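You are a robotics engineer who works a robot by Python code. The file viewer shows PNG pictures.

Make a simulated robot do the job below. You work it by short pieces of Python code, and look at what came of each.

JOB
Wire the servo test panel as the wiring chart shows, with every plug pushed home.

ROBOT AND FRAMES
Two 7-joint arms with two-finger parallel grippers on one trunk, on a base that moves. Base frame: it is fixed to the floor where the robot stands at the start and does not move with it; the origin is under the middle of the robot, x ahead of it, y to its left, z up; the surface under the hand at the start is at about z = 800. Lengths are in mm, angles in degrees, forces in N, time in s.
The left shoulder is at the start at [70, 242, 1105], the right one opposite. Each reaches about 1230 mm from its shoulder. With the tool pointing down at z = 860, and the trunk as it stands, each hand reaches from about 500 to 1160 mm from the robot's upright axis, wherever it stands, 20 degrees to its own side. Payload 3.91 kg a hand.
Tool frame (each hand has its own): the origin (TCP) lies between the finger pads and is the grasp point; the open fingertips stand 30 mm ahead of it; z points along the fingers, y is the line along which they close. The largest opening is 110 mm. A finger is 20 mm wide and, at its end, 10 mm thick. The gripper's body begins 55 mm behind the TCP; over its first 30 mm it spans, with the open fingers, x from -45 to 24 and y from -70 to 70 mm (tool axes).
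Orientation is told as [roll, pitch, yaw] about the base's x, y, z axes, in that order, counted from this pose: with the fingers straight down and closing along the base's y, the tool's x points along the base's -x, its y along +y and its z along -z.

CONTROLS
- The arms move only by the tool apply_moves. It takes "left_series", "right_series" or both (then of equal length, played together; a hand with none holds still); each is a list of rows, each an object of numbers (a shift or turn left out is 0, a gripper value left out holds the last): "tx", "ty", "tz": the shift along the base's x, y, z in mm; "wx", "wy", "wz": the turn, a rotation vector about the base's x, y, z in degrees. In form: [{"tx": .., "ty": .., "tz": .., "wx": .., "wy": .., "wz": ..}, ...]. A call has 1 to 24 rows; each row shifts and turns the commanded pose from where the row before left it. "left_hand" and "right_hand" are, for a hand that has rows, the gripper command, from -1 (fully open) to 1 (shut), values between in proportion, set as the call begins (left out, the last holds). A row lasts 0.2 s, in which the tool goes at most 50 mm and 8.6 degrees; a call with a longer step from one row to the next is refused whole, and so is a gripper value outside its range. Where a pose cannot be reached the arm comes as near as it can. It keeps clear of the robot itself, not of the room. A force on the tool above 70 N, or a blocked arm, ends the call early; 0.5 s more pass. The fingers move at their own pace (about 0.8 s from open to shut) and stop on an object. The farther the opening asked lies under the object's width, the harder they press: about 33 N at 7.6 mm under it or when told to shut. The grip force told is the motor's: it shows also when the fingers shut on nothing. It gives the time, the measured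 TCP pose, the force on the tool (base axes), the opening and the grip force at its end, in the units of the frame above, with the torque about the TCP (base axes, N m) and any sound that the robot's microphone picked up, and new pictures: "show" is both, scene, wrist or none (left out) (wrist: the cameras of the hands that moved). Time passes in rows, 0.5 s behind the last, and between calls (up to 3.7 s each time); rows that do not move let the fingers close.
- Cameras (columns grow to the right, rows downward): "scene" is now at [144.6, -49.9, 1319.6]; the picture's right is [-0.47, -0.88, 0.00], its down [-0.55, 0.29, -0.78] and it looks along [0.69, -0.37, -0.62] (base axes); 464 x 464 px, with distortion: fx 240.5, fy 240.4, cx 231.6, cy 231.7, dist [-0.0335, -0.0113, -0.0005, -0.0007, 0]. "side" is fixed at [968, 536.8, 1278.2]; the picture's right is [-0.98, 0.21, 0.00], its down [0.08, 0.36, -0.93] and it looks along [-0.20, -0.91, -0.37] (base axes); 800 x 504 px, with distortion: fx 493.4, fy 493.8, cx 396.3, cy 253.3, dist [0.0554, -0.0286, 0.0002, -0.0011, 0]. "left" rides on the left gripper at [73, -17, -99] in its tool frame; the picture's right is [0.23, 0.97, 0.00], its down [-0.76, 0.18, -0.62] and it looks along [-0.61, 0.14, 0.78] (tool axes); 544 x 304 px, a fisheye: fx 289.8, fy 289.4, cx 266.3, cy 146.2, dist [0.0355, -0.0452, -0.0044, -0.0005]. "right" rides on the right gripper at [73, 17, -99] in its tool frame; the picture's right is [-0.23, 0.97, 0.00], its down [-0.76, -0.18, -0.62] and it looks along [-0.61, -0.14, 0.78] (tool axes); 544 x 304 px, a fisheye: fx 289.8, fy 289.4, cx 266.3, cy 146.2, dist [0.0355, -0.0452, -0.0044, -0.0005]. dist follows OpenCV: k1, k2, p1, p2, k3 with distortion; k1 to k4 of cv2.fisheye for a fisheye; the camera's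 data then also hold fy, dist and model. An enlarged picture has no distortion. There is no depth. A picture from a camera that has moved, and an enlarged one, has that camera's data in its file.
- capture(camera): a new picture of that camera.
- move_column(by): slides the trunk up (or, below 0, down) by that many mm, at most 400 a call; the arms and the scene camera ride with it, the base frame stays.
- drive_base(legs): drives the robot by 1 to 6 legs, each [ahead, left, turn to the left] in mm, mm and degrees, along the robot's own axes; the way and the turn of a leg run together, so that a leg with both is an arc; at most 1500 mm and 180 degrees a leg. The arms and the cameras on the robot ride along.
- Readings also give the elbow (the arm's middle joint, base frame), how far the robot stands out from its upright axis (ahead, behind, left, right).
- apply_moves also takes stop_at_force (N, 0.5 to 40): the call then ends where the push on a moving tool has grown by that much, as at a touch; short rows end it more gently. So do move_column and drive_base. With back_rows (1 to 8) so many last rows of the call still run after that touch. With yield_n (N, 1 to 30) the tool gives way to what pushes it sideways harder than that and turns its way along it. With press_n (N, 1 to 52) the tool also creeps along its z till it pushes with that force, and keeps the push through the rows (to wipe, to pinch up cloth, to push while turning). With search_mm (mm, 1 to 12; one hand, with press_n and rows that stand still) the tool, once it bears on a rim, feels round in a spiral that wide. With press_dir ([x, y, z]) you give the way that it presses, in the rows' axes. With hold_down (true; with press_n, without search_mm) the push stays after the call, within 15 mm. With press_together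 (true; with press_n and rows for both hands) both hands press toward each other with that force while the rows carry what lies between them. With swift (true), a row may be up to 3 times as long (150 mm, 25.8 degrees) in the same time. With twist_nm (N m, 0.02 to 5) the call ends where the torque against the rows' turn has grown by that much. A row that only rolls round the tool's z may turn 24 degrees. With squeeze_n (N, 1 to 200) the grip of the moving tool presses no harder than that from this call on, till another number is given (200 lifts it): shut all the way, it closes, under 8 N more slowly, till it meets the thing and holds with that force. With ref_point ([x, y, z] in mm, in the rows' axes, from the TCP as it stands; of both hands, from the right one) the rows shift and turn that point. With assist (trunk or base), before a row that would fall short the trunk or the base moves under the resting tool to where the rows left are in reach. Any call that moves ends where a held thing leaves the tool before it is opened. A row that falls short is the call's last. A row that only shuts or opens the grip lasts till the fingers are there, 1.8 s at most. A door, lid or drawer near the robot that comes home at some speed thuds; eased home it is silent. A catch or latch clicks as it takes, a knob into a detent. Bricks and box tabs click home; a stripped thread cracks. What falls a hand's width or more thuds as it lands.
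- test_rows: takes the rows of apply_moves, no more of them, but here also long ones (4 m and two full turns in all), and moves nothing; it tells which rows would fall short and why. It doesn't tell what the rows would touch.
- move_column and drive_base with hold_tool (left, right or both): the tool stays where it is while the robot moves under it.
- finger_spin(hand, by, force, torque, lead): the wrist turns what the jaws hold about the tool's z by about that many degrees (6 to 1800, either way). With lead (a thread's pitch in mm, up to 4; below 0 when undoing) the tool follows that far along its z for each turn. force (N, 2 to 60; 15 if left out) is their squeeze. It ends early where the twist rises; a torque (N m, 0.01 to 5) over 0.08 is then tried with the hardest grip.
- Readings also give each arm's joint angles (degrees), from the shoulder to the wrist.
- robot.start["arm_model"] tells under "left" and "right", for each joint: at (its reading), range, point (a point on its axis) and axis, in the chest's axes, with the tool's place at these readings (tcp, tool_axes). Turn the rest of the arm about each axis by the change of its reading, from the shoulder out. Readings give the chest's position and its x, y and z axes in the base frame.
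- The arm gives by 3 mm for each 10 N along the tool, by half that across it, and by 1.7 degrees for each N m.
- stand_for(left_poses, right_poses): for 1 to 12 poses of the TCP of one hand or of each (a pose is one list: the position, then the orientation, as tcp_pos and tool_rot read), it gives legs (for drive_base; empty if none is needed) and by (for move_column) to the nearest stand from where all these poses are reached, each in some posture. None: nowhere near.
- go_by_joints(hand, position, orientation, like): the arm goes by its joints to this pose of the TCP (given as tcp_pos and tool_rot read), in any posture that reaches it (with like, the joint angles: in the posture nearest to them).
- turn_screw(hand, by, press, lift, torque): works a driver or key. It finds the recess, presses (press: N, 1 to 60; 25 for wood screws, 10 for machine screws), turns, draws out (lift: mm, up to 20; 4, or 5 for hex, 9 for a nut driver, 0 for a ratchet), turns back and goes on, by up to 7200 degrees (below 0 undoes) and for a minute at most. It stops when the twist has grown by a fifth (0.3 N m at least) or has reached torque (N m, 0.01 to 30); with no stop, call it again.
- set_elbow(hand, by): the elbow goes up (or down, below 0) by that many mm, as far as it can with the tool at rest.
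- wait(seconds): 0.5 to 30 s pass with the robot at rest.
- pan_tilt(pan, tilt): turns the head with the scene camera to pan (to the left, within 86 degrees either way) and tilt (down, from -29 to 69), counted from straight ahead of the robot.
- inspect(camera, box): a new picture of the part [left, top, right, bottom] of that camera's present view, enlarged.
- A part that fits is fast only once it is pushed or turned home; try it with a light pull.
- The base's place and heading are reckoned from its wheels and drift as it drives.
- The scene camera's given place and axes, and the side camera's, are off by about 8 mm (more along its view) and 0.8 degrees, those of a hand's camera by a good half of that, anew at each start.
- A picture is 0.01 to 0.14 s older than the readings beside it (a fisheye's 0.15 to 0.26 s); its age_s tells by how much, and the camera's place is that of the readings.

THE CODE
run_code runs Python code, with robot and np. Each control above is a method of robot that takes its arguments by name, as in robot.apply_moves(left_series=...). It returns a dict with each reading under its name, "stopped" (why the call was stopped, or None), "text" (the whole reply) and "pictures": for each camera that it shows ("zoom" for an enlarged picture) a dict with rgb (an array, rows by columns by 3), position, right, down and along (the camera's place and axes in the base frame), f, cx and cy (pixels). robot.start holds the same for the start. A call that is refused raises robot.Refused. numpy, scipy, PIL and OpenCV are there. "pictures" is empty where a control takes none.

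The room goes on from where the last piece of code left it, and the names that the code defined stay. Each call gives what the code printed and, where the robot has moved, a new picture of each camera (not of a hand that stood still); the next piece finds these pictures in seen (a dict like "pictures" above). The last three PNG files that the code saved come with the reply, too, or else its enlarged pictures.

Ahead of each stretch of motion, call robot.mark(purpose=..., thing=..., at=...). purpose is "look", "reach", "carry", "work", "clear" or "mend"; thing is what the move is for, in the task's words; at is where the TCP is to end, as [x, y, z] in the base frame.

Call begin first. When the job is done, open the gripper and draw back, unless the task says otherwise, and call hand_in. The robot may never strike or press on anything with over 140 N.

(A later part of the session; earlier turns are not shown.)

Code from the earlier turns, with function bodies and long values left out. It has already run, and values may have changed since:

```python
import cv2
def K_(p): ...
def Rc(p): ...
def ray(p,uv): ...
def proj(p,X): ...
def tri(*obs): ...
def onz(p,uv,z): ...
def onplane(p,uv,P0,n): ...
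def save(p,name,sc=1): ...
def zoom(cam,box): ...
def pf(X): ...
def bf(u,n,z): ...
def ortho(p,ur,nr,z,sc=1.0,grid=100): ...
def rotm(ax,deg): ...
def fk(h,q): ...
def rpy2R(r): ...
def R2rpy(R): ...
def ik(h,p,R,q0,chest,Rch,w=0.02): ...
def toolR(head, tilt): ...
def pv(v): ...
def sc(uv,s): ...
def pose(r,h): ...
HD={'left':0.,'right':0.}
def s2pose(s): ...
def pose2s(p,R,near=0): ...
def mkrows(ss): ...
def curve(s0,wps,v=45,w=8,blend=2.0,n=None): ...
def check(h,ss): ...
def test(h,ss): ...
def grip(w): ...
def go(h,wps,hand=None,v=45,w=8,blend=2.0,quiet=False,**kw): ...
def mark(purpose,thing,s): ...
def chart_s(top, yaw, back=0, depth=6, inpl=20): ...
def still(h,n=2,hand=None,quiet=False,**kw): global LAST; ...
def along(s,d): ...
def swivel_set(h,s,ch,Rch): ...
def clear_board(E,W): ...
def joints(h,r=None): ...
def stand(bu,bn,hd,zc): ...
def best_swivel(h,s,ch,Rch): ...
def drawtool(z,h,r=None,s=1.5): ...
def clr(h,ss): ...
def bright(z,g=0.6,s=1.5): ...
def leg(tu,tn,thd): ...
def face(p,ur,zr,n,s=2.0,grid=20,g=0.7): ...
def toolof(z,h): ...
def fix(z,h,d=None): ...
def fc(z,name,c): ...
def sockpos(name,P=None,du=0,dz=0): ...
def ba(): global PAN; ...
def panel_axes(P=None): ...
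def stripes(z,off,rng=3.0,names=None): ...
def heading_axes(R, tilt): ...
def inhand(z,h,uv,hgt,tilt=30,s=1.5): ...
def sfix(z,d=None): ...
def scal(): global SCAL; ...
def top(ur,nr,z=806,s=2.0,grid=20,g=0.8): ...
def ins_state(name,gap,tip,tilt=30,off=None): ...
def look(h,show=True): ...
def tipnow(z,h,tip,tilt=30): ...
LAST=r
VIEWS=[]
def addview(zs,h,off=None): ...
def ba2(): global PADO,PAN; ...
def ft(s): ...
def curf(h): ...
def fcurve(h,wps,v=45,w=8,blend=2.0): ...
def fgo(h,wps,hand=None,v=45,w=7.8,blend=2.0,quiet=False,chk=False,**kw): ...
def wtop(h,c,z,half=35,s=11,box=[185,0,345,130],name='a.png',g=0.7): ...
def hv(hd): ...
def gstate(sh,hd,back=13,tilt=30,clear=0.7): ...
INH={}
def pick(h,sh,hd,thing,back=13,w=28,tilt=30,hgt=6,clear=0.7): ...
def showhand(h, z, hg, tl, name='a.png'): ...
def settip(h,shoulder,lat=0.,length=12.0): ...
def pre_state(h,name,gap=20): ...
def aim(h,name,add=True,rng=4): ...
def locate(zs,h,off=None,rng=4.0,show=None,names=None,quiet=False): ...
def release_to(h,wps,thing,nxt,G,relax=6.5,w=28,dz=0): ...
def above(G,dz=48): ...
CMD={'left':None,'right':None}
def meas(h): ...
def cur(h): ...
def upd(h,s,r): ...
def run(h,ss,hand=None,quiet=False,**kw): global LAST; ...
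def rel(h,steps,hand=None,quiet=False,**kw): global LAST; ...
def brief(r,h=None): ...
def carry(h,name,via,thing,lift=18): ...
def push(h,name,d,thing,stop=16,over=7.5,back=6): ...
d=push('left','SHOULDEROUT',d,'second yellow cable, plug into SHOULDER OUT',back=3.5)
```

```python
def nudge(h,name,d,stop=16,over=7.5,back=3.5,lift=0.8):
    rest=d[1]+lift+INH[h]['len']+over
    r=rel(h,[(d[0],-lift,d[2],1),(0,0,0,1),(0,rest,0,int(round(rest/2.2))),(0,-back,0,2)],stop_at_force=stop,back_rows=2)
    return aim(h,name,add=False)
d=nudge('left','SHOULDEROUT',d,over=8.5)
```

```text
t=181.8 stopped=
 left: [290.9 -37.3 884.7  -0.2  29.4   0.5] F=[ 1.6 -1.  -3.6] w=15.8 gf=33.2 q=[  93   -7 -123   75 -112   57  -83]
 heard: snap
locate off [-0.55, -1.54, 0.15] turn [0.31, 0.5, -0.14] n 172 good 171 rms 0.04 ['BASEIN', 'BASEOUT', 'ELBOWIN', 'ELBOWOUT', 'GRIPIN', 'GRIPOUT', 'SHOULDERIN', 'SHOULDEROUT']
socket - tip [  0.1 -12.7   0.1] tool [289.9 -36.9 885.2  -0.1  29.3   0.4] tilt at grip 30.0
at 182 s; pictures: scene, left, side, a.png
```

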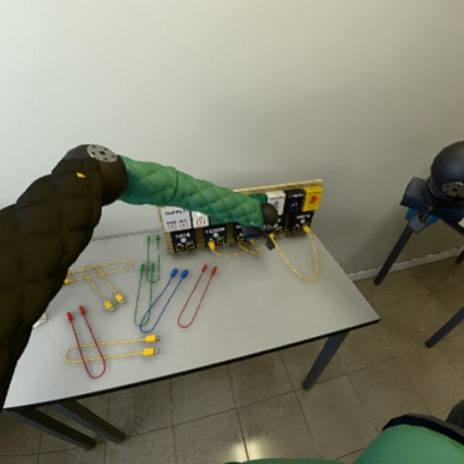

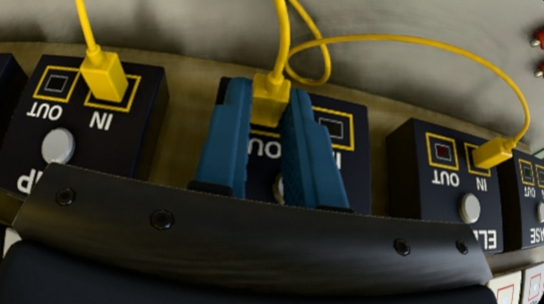

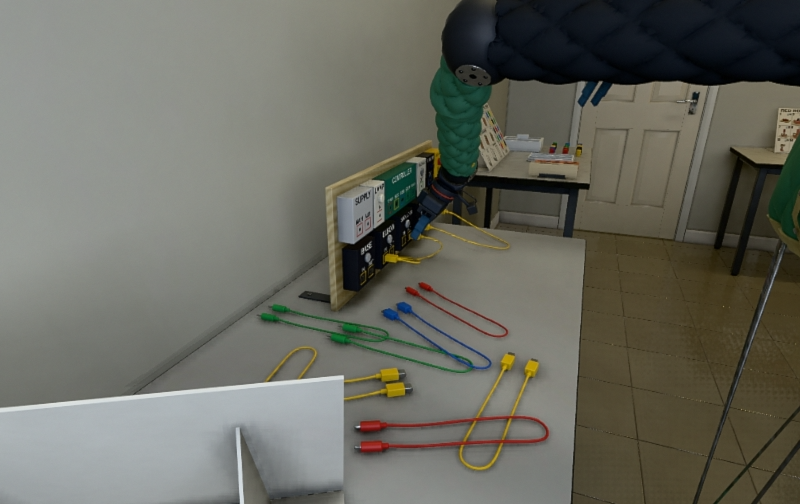

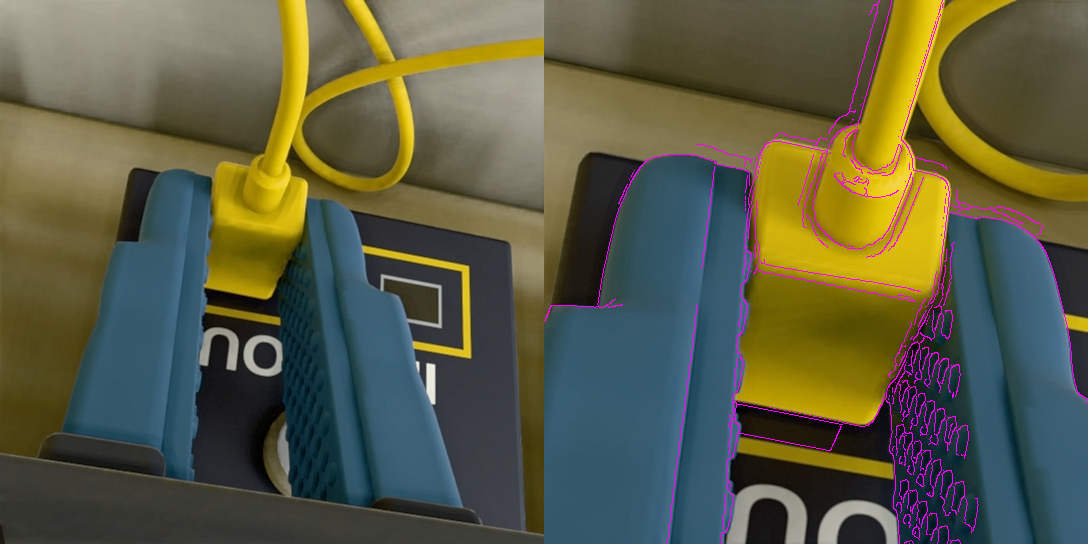

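```python
save(top((-170,-70),(-400,-300),812,8,10),'a.png')
from scipy.spatial.distance import cdist
def links(h,q):
    ch=np.array(LAST['chest position']);Rch=np.array(LAST['chest axes']).T; t,R,P,A=fk(h,q); t=t+R[:,2]*30
    pts=[P[1],P[3],P[5],t]; X=np.vstack([a+(b-a)*np.linspace(0,1,15)[:,None] for a,b in zip(pts[:-1],pts[1:])]); return np.array([pf(ch+Rch@x) for x in X])
CHART=np.array([[-586-214*t_,-270+370*t_,1063] for t_ in np.linspace(0,1,20)])
def check2(sl,sr):
    ch=np.array(LAST['chest position']);Rch=np.array(LAST['chest axes']).T; ql=np.array(LAST['left_joint angles']);qr=np.array(LAST['right_joint angles']);D=[];w=0;C=[]
    for a,b in zip(sl,sr):
        ql,e1,e2=ik('left',*s2pose(a),ql,ch,Rch); qr,e3,e4=ik('right',*s2pose(b),qr,ch,Rch); w=max(w,e1+e2,e3+e4)
        L_,R_=links('left',ql),links('right',qr); D.append(round(cdist(L_,R_).min())); C.append(round(cdist(np.vstack([L_,R_]),CHART).min()))
    print(' arms apart min',min(D),'chart min',min(C),'ik worst',round(w,1),ql.round(),qr.round())
def pad2(sl,sr,dl=0,dr=0):
    sl=np.vstack([sl[:1]]*dl+[sl]);sr=np.vstack([sr[:1]]*dr+[sr]);n=max(len(sl),len(sr))
    return np.vstack([sl]+[sl[-1:]]*(n-len(sl))),np.vstack([sr]+[sr[-1:]]*(n-len(sr)))
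def run2(sl,sr,hl=None,hr=None):
    global LAST
    a,b=mkrows(sl),mkrows(sr); nc=int(np.ceil(len(a)/24)); per=int(np.ceil(len(a)/nc))
    for i in range(nc):
        k=dict(left_series=a[i*per:(i+1)*per],right_series=b[i*per:(i+1)*per])
        if hl is not None: k['left_hand']=hl
        if hr is not None: k['right_hand']=hr
        r=robot.apply_moves(**k); LAST=r
        for h,ss in(('left',sl),('right',sr)): HD[h]=ss[min((i+1)*per,len(ss)-1)][3]; HD[h]=meas(h)[3]
        if r['stopped'] or 'out of reach' in r['text']: break
    upd('left',sl[-1],r);upd('right',sr[-1],r); brief(r); print('  read - aim',meas('left')-sl[-1],meas('right')-sr[-1]); return r
def leave(h,wps):
    s=curf(h); ss=fcurve(h,[np.r_[along(s,-22),16],np.r_[along(s,-60)+np.array([0,-8,0,0,0,0]),35]]+wps,44,7.8,2.0); return np.vstack([ss[:1],ss])
LP=np.array([-440,-130,1130,70,30,0.])
G=gstate((-106,-332),-95)
sl=leave('left',[np.array([100,-170,1050,20,30,0]),LP]); sr=fcurve('right',[np.array([150,-360,1000,-80,30,0]),np.r_[above(G,110)[:6],35],above(G)],44,7.8,2.5)
sl,sr=pad2(sl,sr,0,9); print(len(sl)); check2(sl,sr); test('right',np.vstack([sr,[ft(G)]])); test('left',sl)
```

```text
34
 arms apart min 274 chart min 208 ik worst 33.9 [ 127.   55. -135.  112. -103.   85.  -58.] [  73.    4. -102.   99. -101.  109.   14.]
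 test: right hand would fall short: row 6, 7, 8, 9, 10, 11, 12, 13, 14, 15, 16 (row 6: joint 4 at its end (1 is at the shoulder); short by 67.0 mm and 4.0 degrees; another posture of the arm reaches the last pose; with assist the robot looks for a place from which the rows are in reach)
 test: every row is in reach
at 182 s; pictures: scene, side, a.png
```

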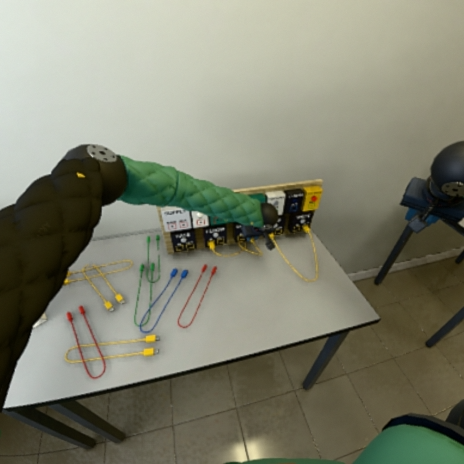

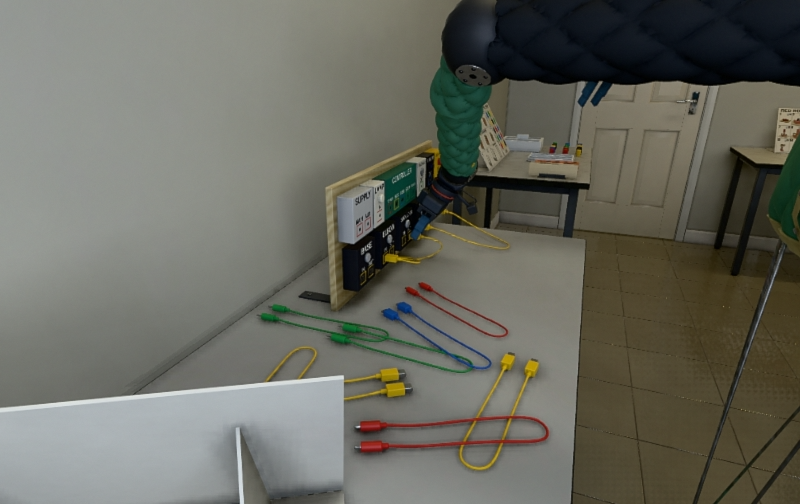

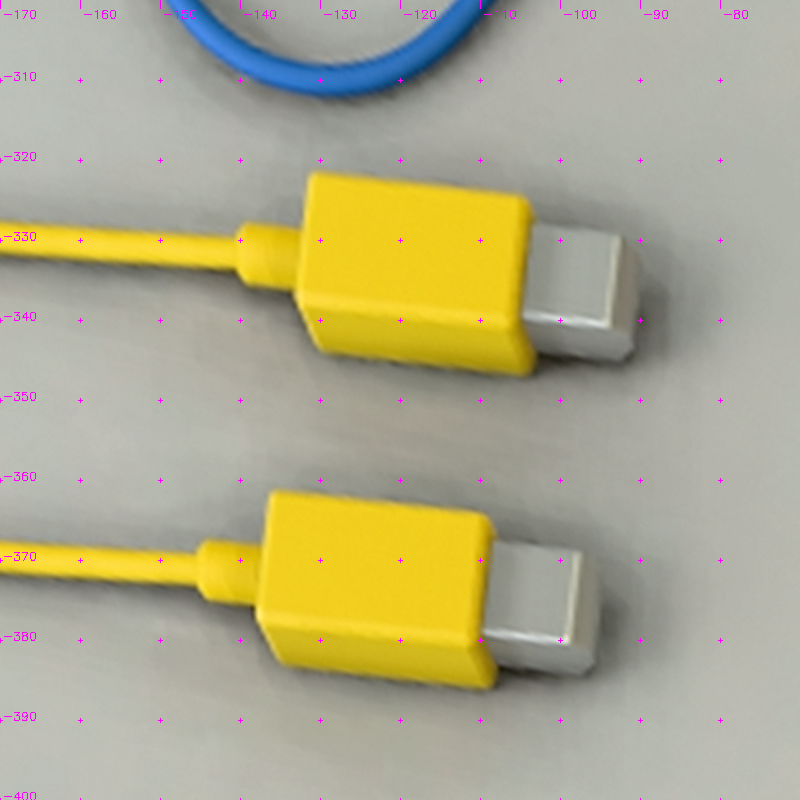

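```python
G=gstate((-105,-332.3),-96.5)
sl=leave('left',[np.array([100,-170,1050,20,30,0]),LP]); sr=fcurve('right',[np.array([470,-270,1090,-52,28,0]),np.array([170,-240,990,-75,28,0]),np.r_[above(G,100)[:6]+np.array([20,10,0,0,0,0]),40],above(G)],44,7.8,2.5)
sl,sr=pad2(sl,sr,0,11); print(len(sl)); check2(sl,sr); rt=robot.test_rows(right_series=mkrows(np.vstack([sr[11::2],[sr[-1]],[ft(G)]]))); print(rt['text'])
if 'every row' in rt['text']:
    mark('reach','third yellow cable, plug for ELBOW OUT',ft(G)); r=run2(sl,sr,grip(28),grip(24)); zz=wtop('right',G,812); save(zz,'b.png',1.5)
```

```text
36
 arms apart min 280 chart min 208 ik worst 5.4 [ 127.   55. -135.  112. -103.   85.  -58.] [  73.    4. -101.   99. -102.  110.   15.]
right hand would fall short: row 6, 7, 8, 9, 10 (row 6: the arm would meet the other arm; short by 20.0 mm and 1.0 degrees; another posture of the arm reaches the last pose; with assist the robot looks for a place from which the rows are in reach)
at 182 s; pictures: scene, side
```

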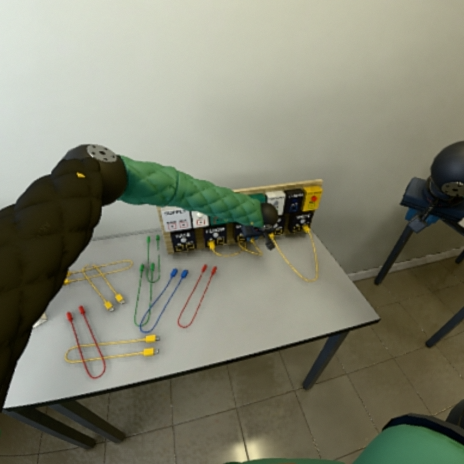

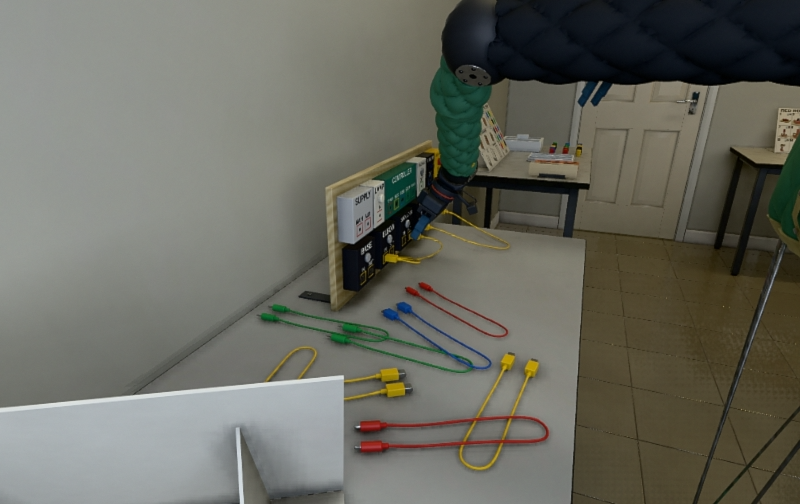

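```python
def test2(sl,sr):
    idx=np.unique(np.round(np.linspace(0,len(sl)-1,min(len(sl),25))).astype(int)); rt=robot.test_rows(left_series=mkrows(sl[idx]),right_series=mkrows(sr[idx])); print(' test:',rt['text']); return 'every row' in rt['text']
if test2(sl,sr):
    mark('reach','third yellow cable, plug for ELBOW OUT',ft(G)); r=run2(sl,sr,grip(28),grip(24)); zz=wtop('right',G,812); save(zz,'b.png',1.5)
```

```text
test: every row is in reach
t=191.6 stopped=
 left: [-425.2 -137.5 1157.1   70.    30.2    0.1] F=[ 0.4 -0.7  1. ] w=27.9 gf=0.2 q=[ 122   59 -126  115 -105   92  -58]
 right: [-135.  -328.4  879.5  -96.5   30.3    0.2] F=[0.4 0.3 0.1] w=23.6 gf=0.1 q=[  86    1 -114  101  -90   96   18]
  read - aim [ 0.7 -2.3  1.1  0.   0.2  0.1] [-2.2  0.7 -0.2  0.   0.3  0.2]
at 192 s; pictures: scene, right, left, side, a.png, b.png
```

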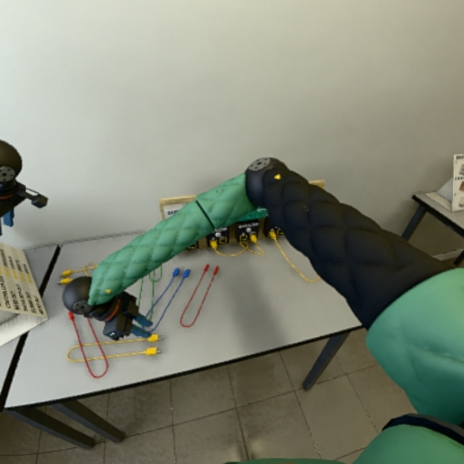

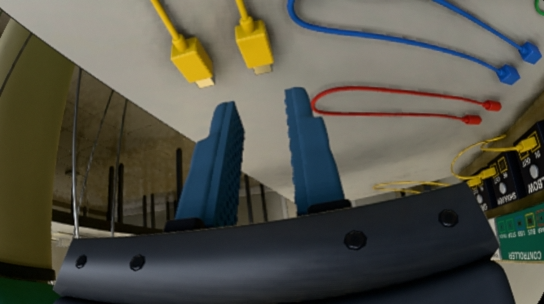

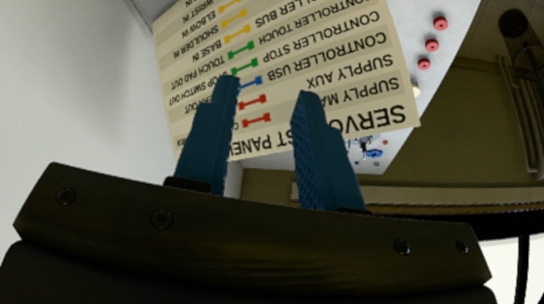

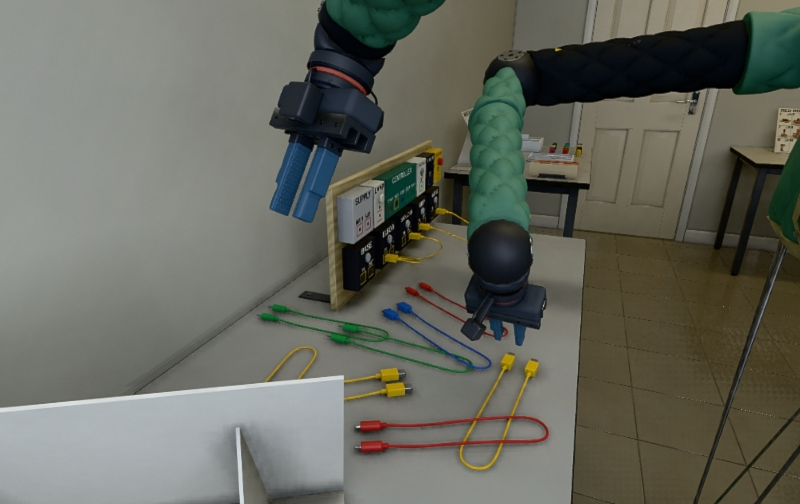

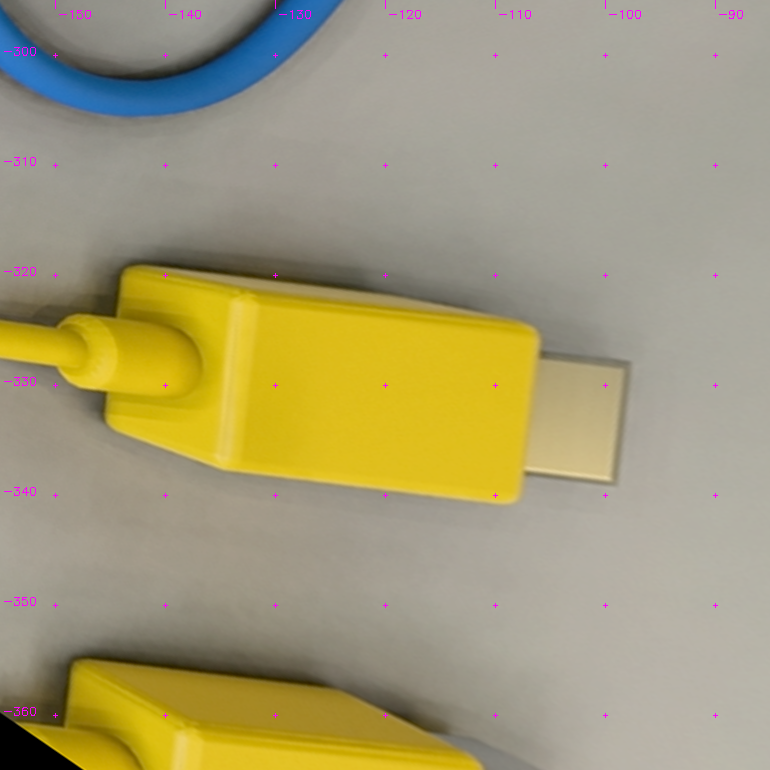

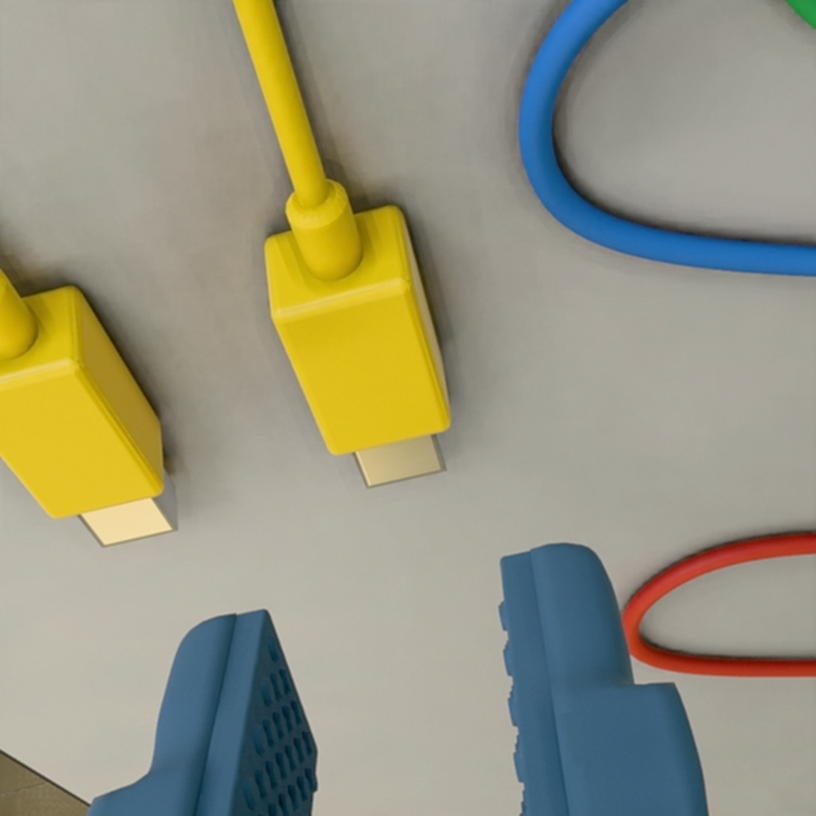

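```python
r=pick('right',(-106.8,-333.0),-96.5,'third yellow cable, plug for ELBOW OUT',w=23.5,clear=0.3)
```

```text
t=193.5 stopped=
 right: [-134.7 -331.6  831.8  -96.5   30.     0. ] F=[ 0.1  0.3 -0.2] w=16.1 gf=33.1 q=[  83    0 -116   99  -93   94   18]
axis height -25.7 tilt 30.0
at 194 s; pictures: scene, right, side, a.png
```

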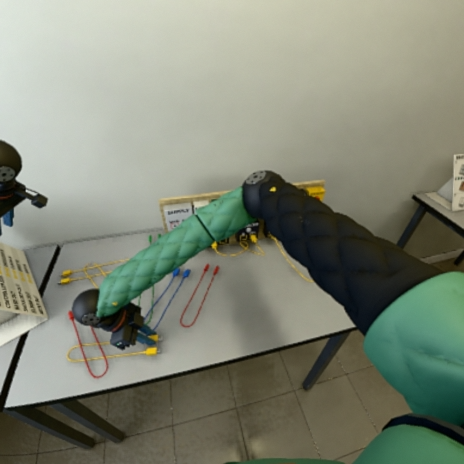

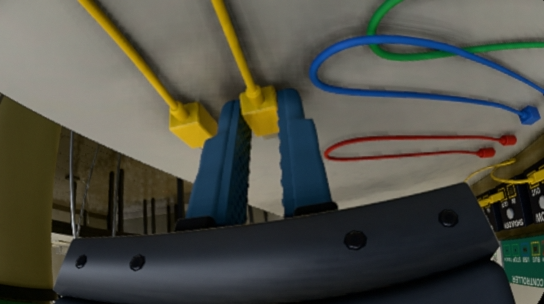

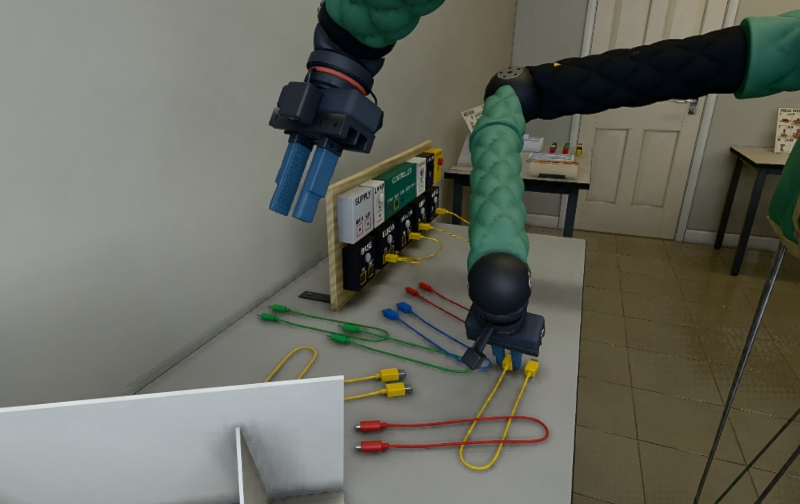

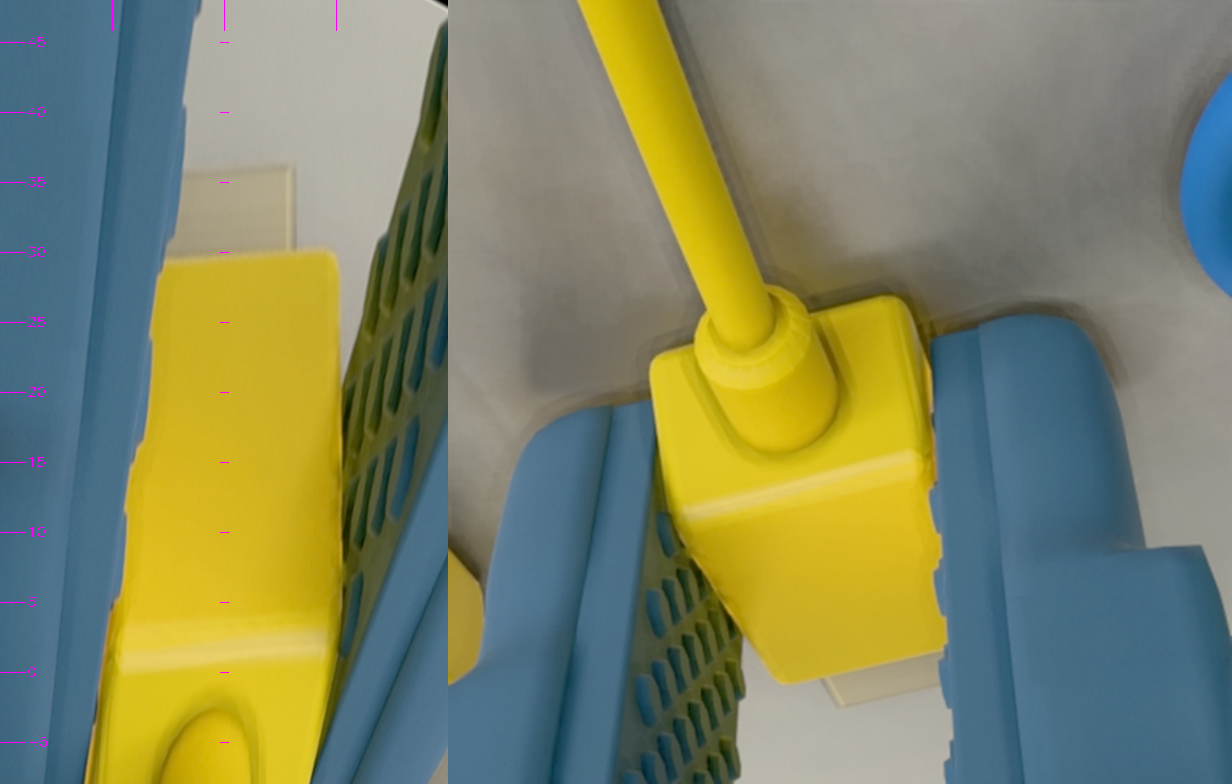

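```python
def carry(h,name,via,thing,lift=18,gap=9,v=40):
    pre=pre_state(h,name,gap); mark('carry',thing,pre_state(h,name,-INH[h]['len'])); s=cur(h)
    wp=[np.r_[s+np.array([0,0,lift,0,0,0]),12]]+via+[np.r_[pre+np.array([0,-34,0,0,0,0]),28],np.r_[pre+np.array([0,-8,0,0,0,0]),13],np.r_[pre,6]]
    ss=curve(s,wp,v=v); check(h,ss); r=run(h,ss); return aim(h,name)
def aim(h,name,add=True,rng=4):
    V=look(h,False); off,ob=locate(V,h,rng=rng)
    eu,en,ez=panel_axes(); d=sockpos(name)+off-tipnow(V[0],h,INH[h]['tip'],INH[h]['tilt']); d=np.array([d@eu,d@en,d@ez])
    if add and ob is not None and len(ob)>30:
        zf=[z['rgb'] for z in V]; it=[]
        for z,o in ob:
            i=[k for k in range(len(V)) if zf[k] is z['rgb']][0]; c=sockpos(o[0]); it.append((i,o[0],int(abs(o[1]@ez)>0.5),(o[2]-c)@eu,(o[2]-c)@ez,o[3]))
        VIEWS.append((h,V,it))
    z=zoom(h,[215,50,315,150]); print('socket - tip',d,'tool',pose2s(*toolof(z,h)),'tilt at grip',round(INH[h]['tilt'],1))
    a=bright(INH[h]['z'],0.7,1); b=bright(z,0.7,1); e=cv2.Canny(cv2.GaussianBlur(a,(3,3),0),25,70)>0; b[e]=(255,0,255)
    save(np.hstack([bright(V[0],0.7,1),b]),'a.png'); return d
INH['right']['up']=-25.4; settip('right',29.2,0.2)
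d=carry('right','ELBOWOUT',[np.array([30,-345,852,-90,30,0]),np.array([160,-290,875,-55,30,0]),np.array([166,-170,900,-8,30,0])],'third yellow cable, plug for ELBOW OUT',v=34)
```

```text
ik worst 0.0 min [  83    0 -143   98 -136   40  -77] max [ 107   31 -116  125  -93   94   17] elbow end [ 470. -314. 1412.]
t=199.5 stopped=
 right: [163.5 -57.2 887.7   0.1  30.1  -0.2] F=[ 0.2 -0.8  0. ] w=16.0 gf=33.6 q=[  94   36 -124  106 -132   54  -90]
  read - aim [-1.9 -0.1  3.3 -0.1  0.1 -0.2]
locate off [-0.06, -1.19, -0.11] turn [0.05, 0.14, 0.05] n 178 good 178 rms 0.04 ['BASEIN', 'BASEOUT', 'ELBOWIN', 'ELBOWOUT', 'GRIPIN', 'GRIPOUT', 'SHOULDERIN', 'SHOULDEROUT', 'WRISTIN']
socket - tip [ 1.4  8.1 -1.7] tool [163.7 -57.5 886.    0.1  30.   -0.1] tilt at grip 30.0
at 200 s; pictures: scene, right, side, a.png
```

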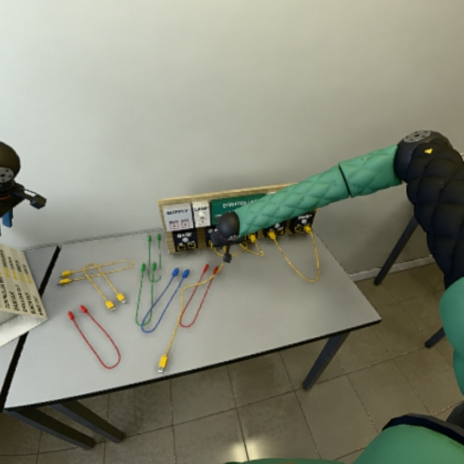

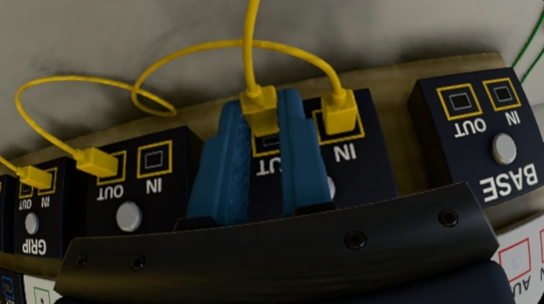

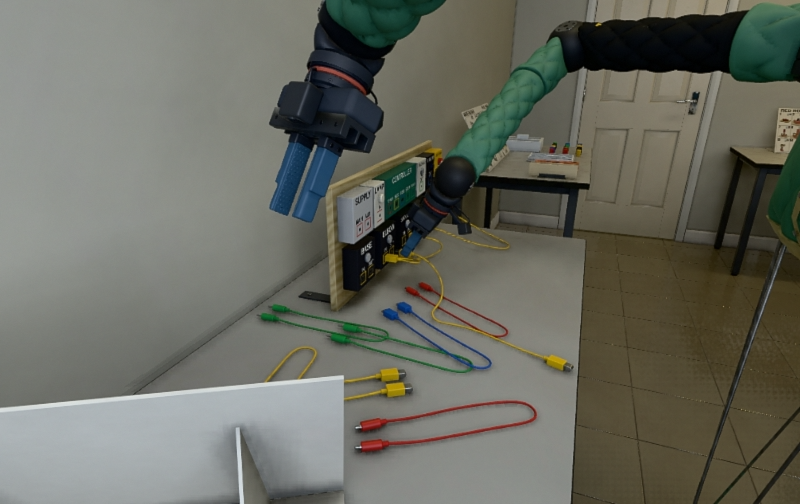

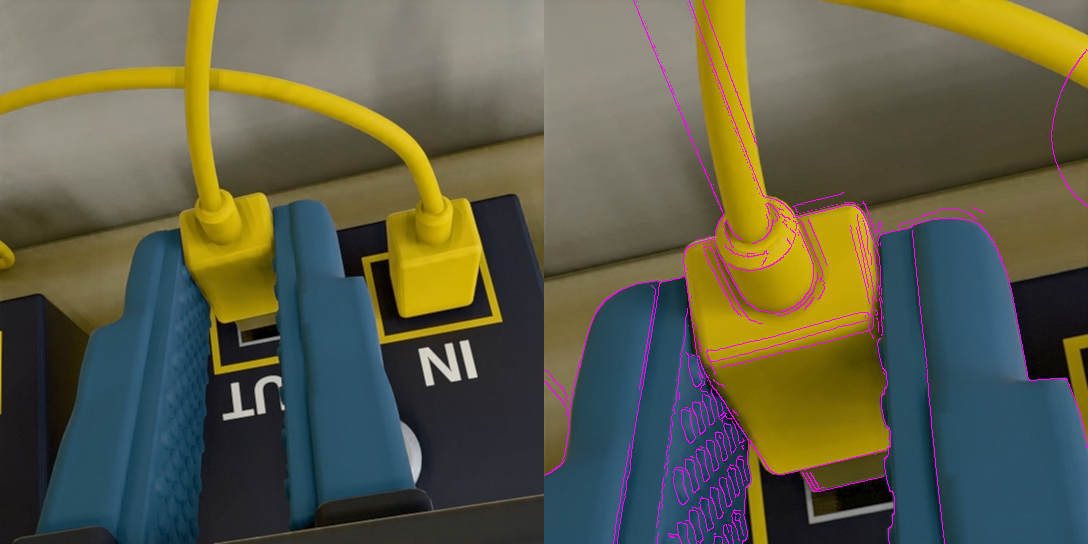

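```python
def push(h,name,d,thing,stop=16,over=8.0,back=3.5):
    mark('work',thing,pre_state(h,name,-INH[h]['len'])); rest=d[1]-2+INH[h]['len']+over
    r=rel(h,[(d[0],1,d[2],1),(0,1,0,1),(0,rest,0,int(round(rest/2.2))),(0,-back,0,2)],stop_at_force=stop,back_rows=2)
    return aim(h,name,add=False)
d=push('right','ELBOWOUT',d,'third yellow cable, plug into ELBOW OUT')
save(top((-200,200),(-460,-60),812,2.3,20),'b.png'); save(top((-130,-30),(-450,-350),812,7,10),'c.png')
```

```text
t=203.7 stopped=
 right: [165.7 -36.5 884.3   0.3  30.1   0.1] F=[-1.6  0.2  0.4] w=16.0 gf=33.2 q=[  94   36 -123  103 -130   52  -92]
 a touch in row 15; it went on from row 16: 
 heard: snap
locate off [0.78, -0.47, -0.82] turn [0.29, 0.5, 0.07] n 169 good 162 rms 0.04 ['BASEIN', 'BASEOUT', 'ELBOWIN', 'ELBOWOUT', 'GRIPIN', 'GRIPOUT', 'SHOULDERIN', 'SHOULDEROUT']
socket - tip [  0.4 -12.6  -0. ] tool [166.  -36.  883.7   0.5  29.9   0.2] tilt at grip 30.0
at 204 s; pictures: scene, right, side, a.png, b.png, c.png
```

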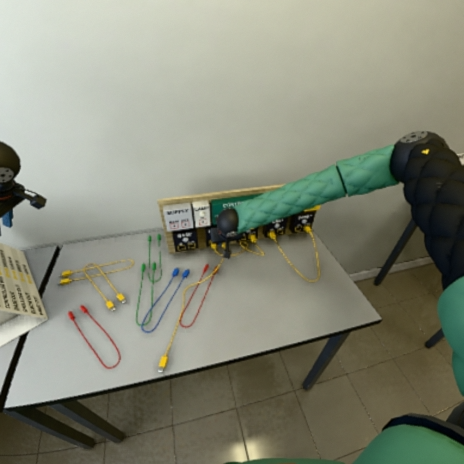

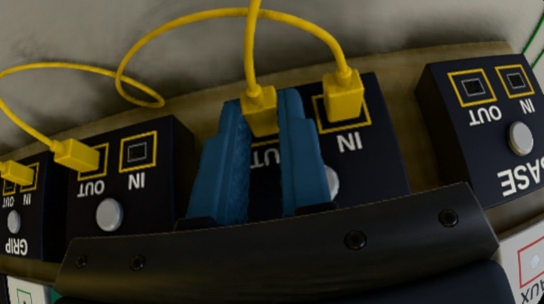

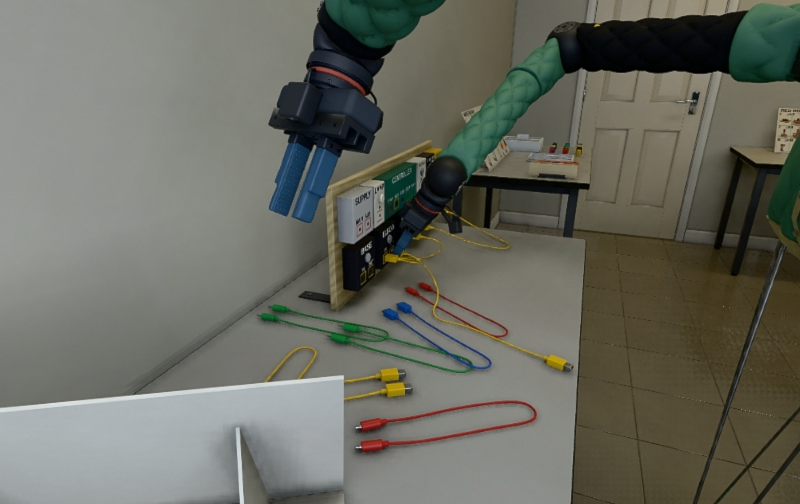

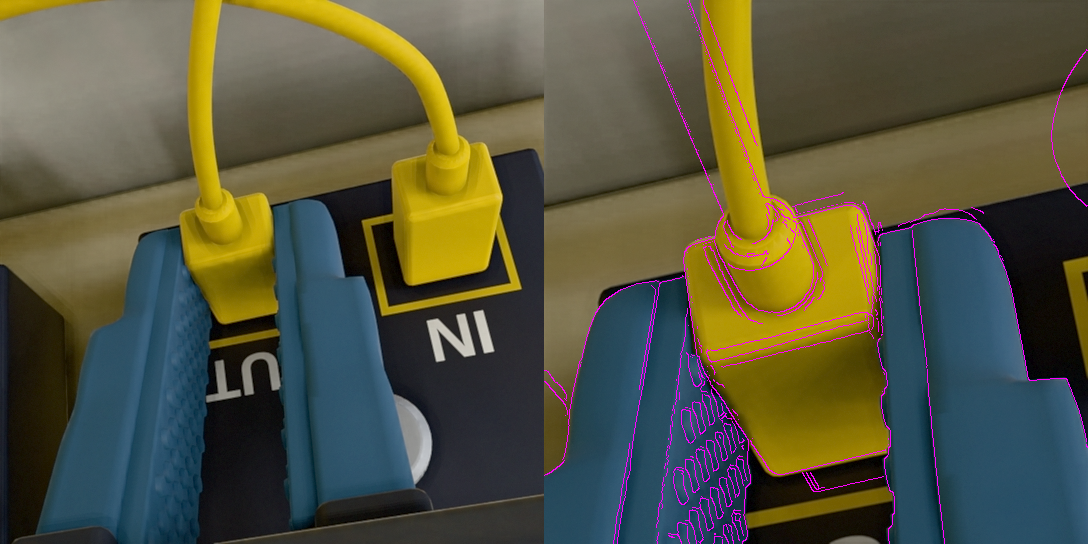

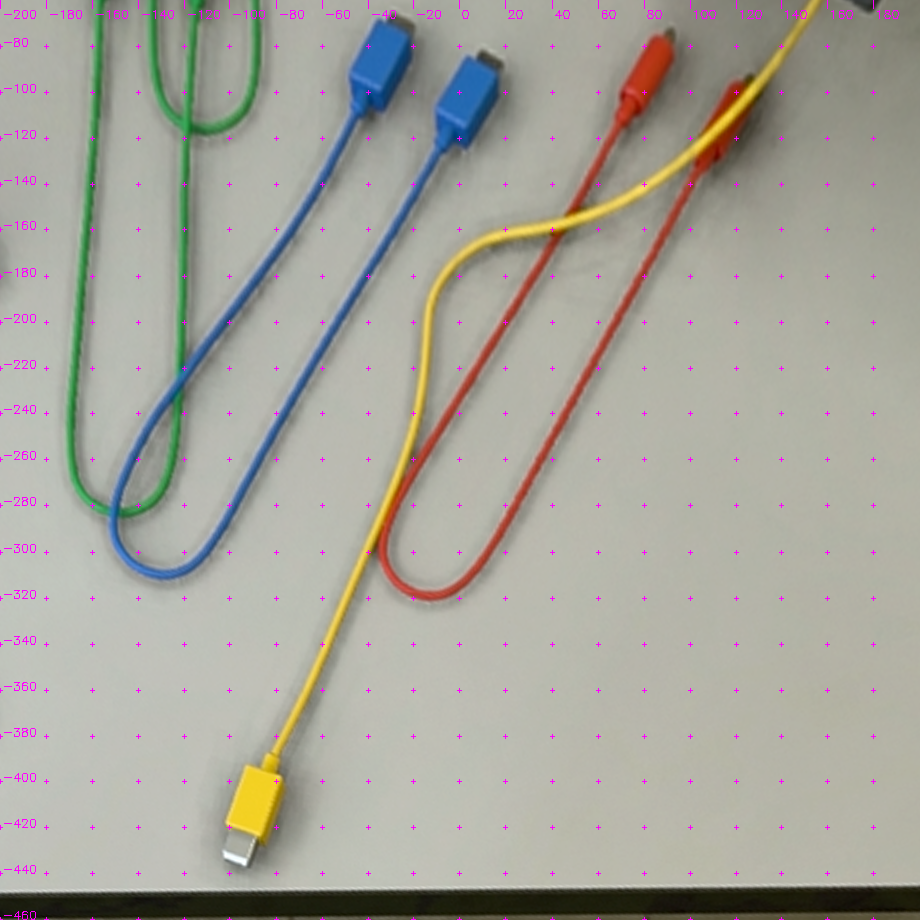

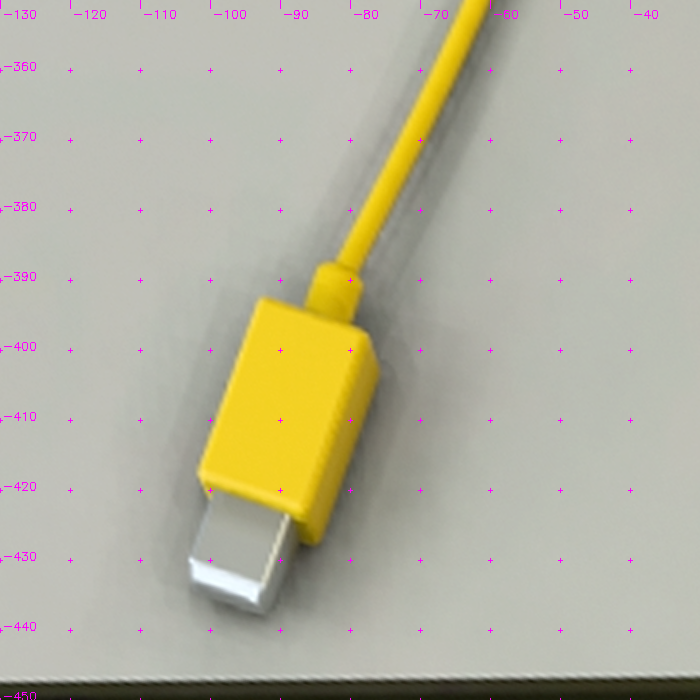

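```python
def goto_pick(h,sh,hd,via,thing,nxt,w=26,back=13,ztop=812,rel_first=True):
    G=gstate(sh,hd,back); ss=leave(h,via+[above(G)]) if rel_first else fcurve(h,via+[above(G)],44,7.8,2.5)
    check(h,np.vstack([ss,[ft(G)]])); idx=np.unique(np.round(np.linspace(0,len(ss)-1,min(len(ss),24))).astype(int))
    rt=robot.test_rows(**{h+'_series':mkrows(np.vstack([ss[idx],[ft(G)]]))}); print(' test:',rt['text'])
    if 'every row' not in rt['text']: return None
    mark('reach',nxt,ft(G)); r=run(h,ss,hand=grip(w)); zz=wtop(h,G,ztop); return zz
zz=goto_pick('right',(-94,-420.5),-199,[np.array([60,-240,950,-80,25,0]),np.array([-60,-380,900,-170,28,0])],'third yellow cable','third yellow cable, plug for WRIST IN')
```

```text
ik worst 0.0 min [  67   21 -123  101 -130   51  -93] max [ 97  38 -98 114 -80 101 105] elbow end [ 435. -327. 1102.]
 test: every row is in reach
t=211.6 stopped=
 right: [ -84.6 -396.7  879.8 -199.    29.9    0.1] F=[-0.2  0.1  1. ] w=26.3 gf=0.1 q=[  73   24 -102  115  -83   70  106]
  read - aim [ 0.3 -2.7  0.1  0.  -0.1  0.1]
at 212 s; pictures: scene, right, side, a.png
```

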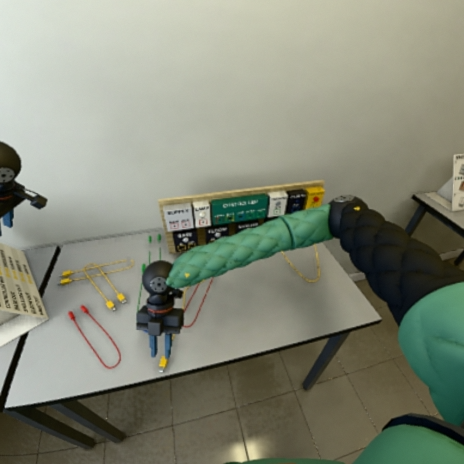

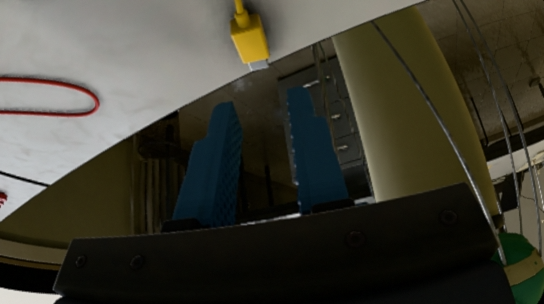

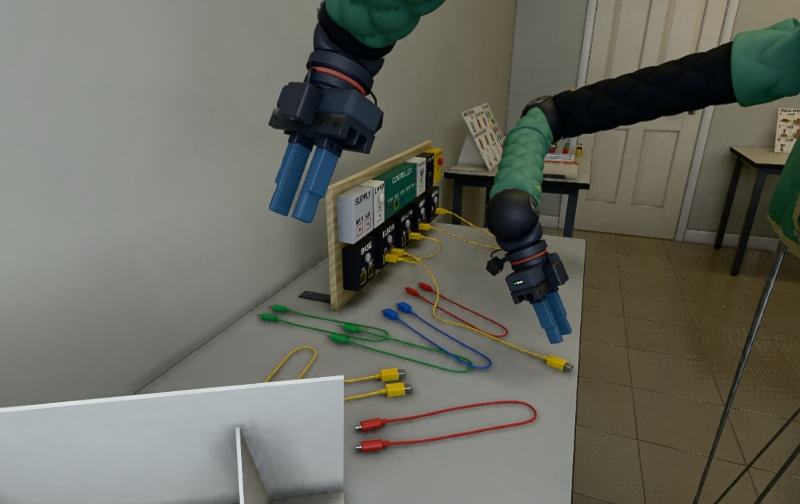

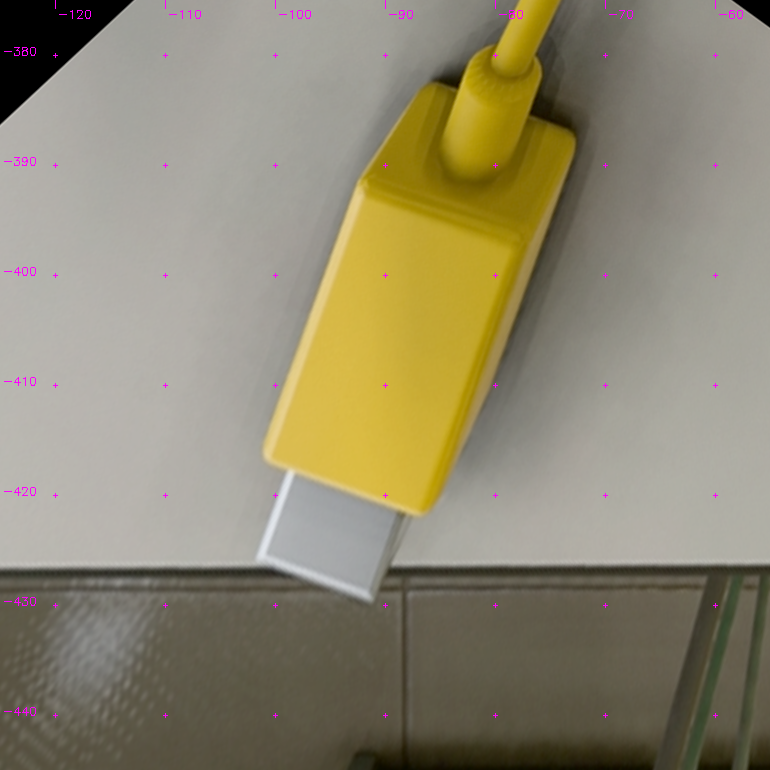

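```python
def upd(h,s,r):
    m=meas(h); F=np.linalg.norm(r[h+'_ft_force'])
    if r['stopped'] or 'a touch' in r['text'] or s is None or np.abs(m-s)[:3].max()>8: CMD[h]=None if F<2.5 else m-np.r_[pv(r[h+'_ft_force'])*[.25,.4,.3],0,0,0]
    elif F<2.5: CMD[h]=s+0.5*(m-s)
    else: CMD[h]=np.array(s,float)
CMD['right']=None
r=pick('right',(-93.6,-419.7),-199.5,'third yellow cable, plug for WRIST IN',w=26,clear=0.3)
```

```text
t=213.4 stopped=
 right: [ -83.4 -393.   830.7 -200.    30.     0.3] F=[0.6 0.2 0.9] w=15.8 gf=33.0 q=[  70   23 -104  112  -86   68  104]
axis height -25.0 tilt 30.0
at 213 s; pictures: scene, right, side, a.png
```

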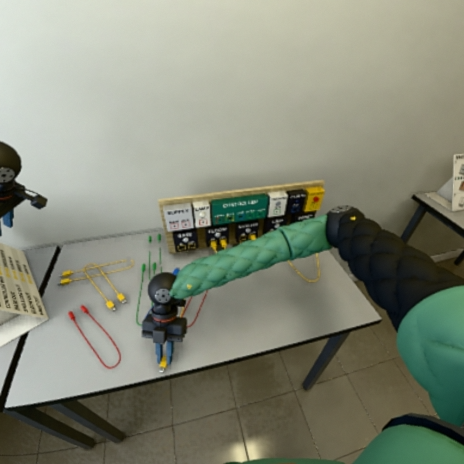

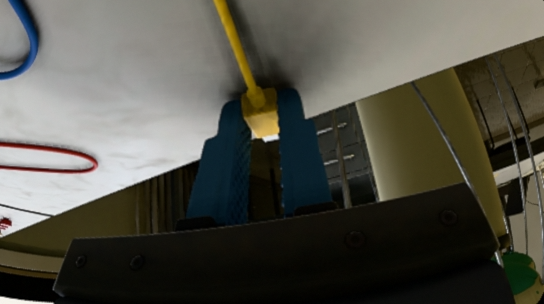

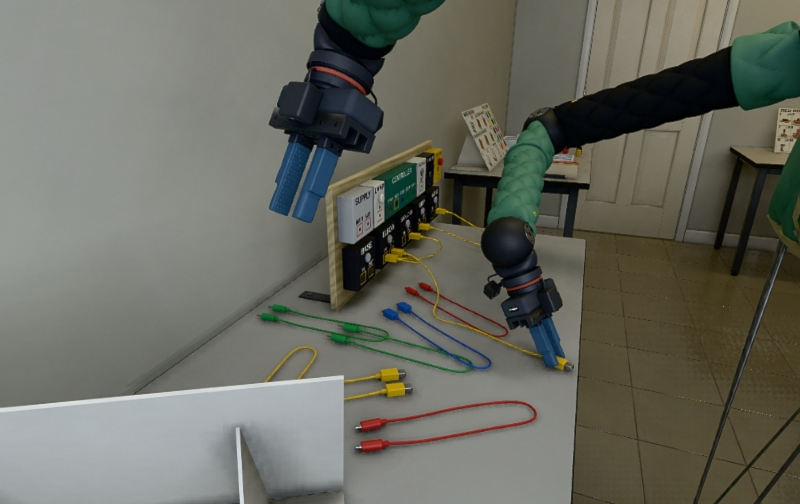

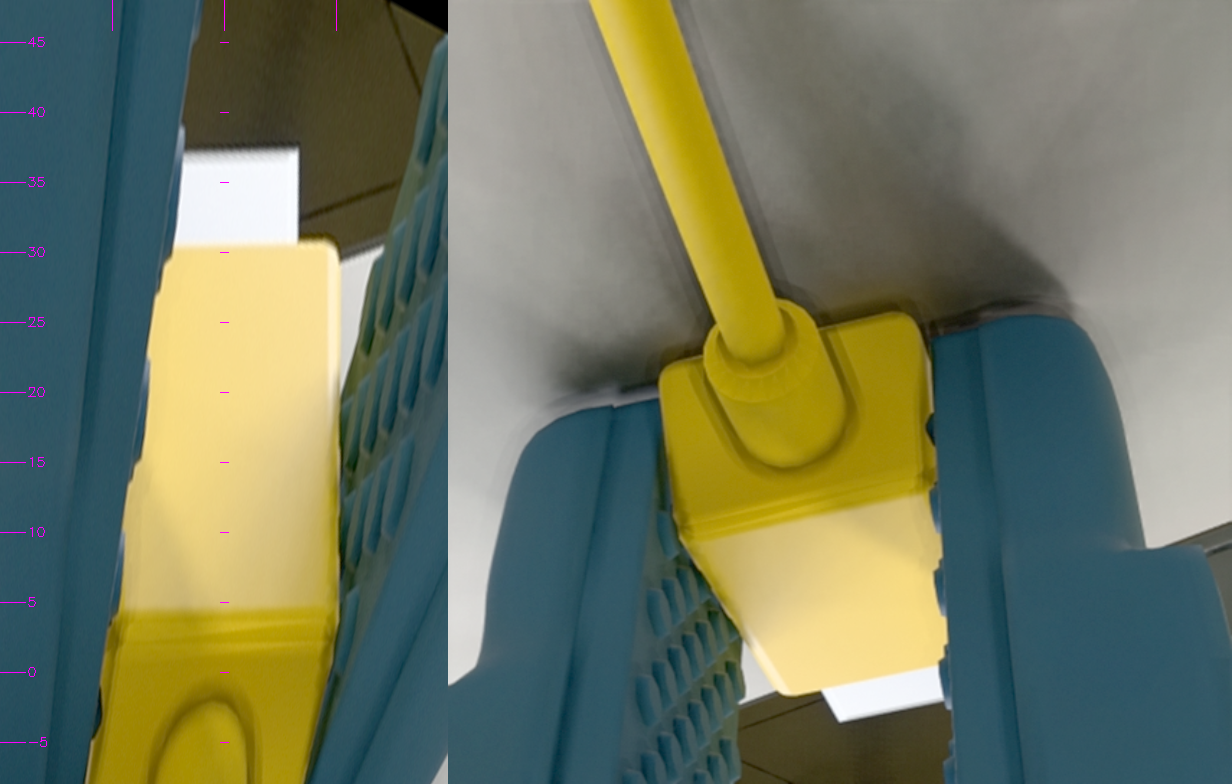

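```python
INH['right']['up']=-24.9; settip('right',30.3,-0.1)
d=carry('right','WRISTIN',[np.array([-40,-365,930,-175,30,0]),np.array([190,-290,960,-95,30,0]),np.array([430,-220,935,-30,30,0]),np.array([500,-140,898,-3,30,0])],'third yellow cable, plug for WRIST IN')
```

```text
ik worst 0.0 min [  70   23 -134   98 -137   33 -122] max [ 102   69 -101  127  -76  101  102] elbow end [ 706. -506. 1337.]
t=222.2 stopped=
 right: [500.4 -56.3 882.3   0.2  29.7  -0.3] F=[ 0.7  0.8 -0.2] w=15.9 gf=33.1 q=[  92   64 -121  100 -122   40 -125]
  read - aim [-0.2  0.5 -1.6 -0.  -0.3 -0.3]
locate off [-1.41, 0.32, -0.4] turn [0.03, 0.02, -0.1] n 73 good 71 rms 0.04 ['GRIPIN', 'GRIPOUT', 'SHOULDEROUT', 'WRISTIN', 'WRISTOUT']
socket - tip [-2.2  8.4  2. ] tool [501.2 -55.8 881.7   0.3  29.7  -0.2] tilt at grip 30.0
at 222 s; pictures: scene, right, side, a.png
```

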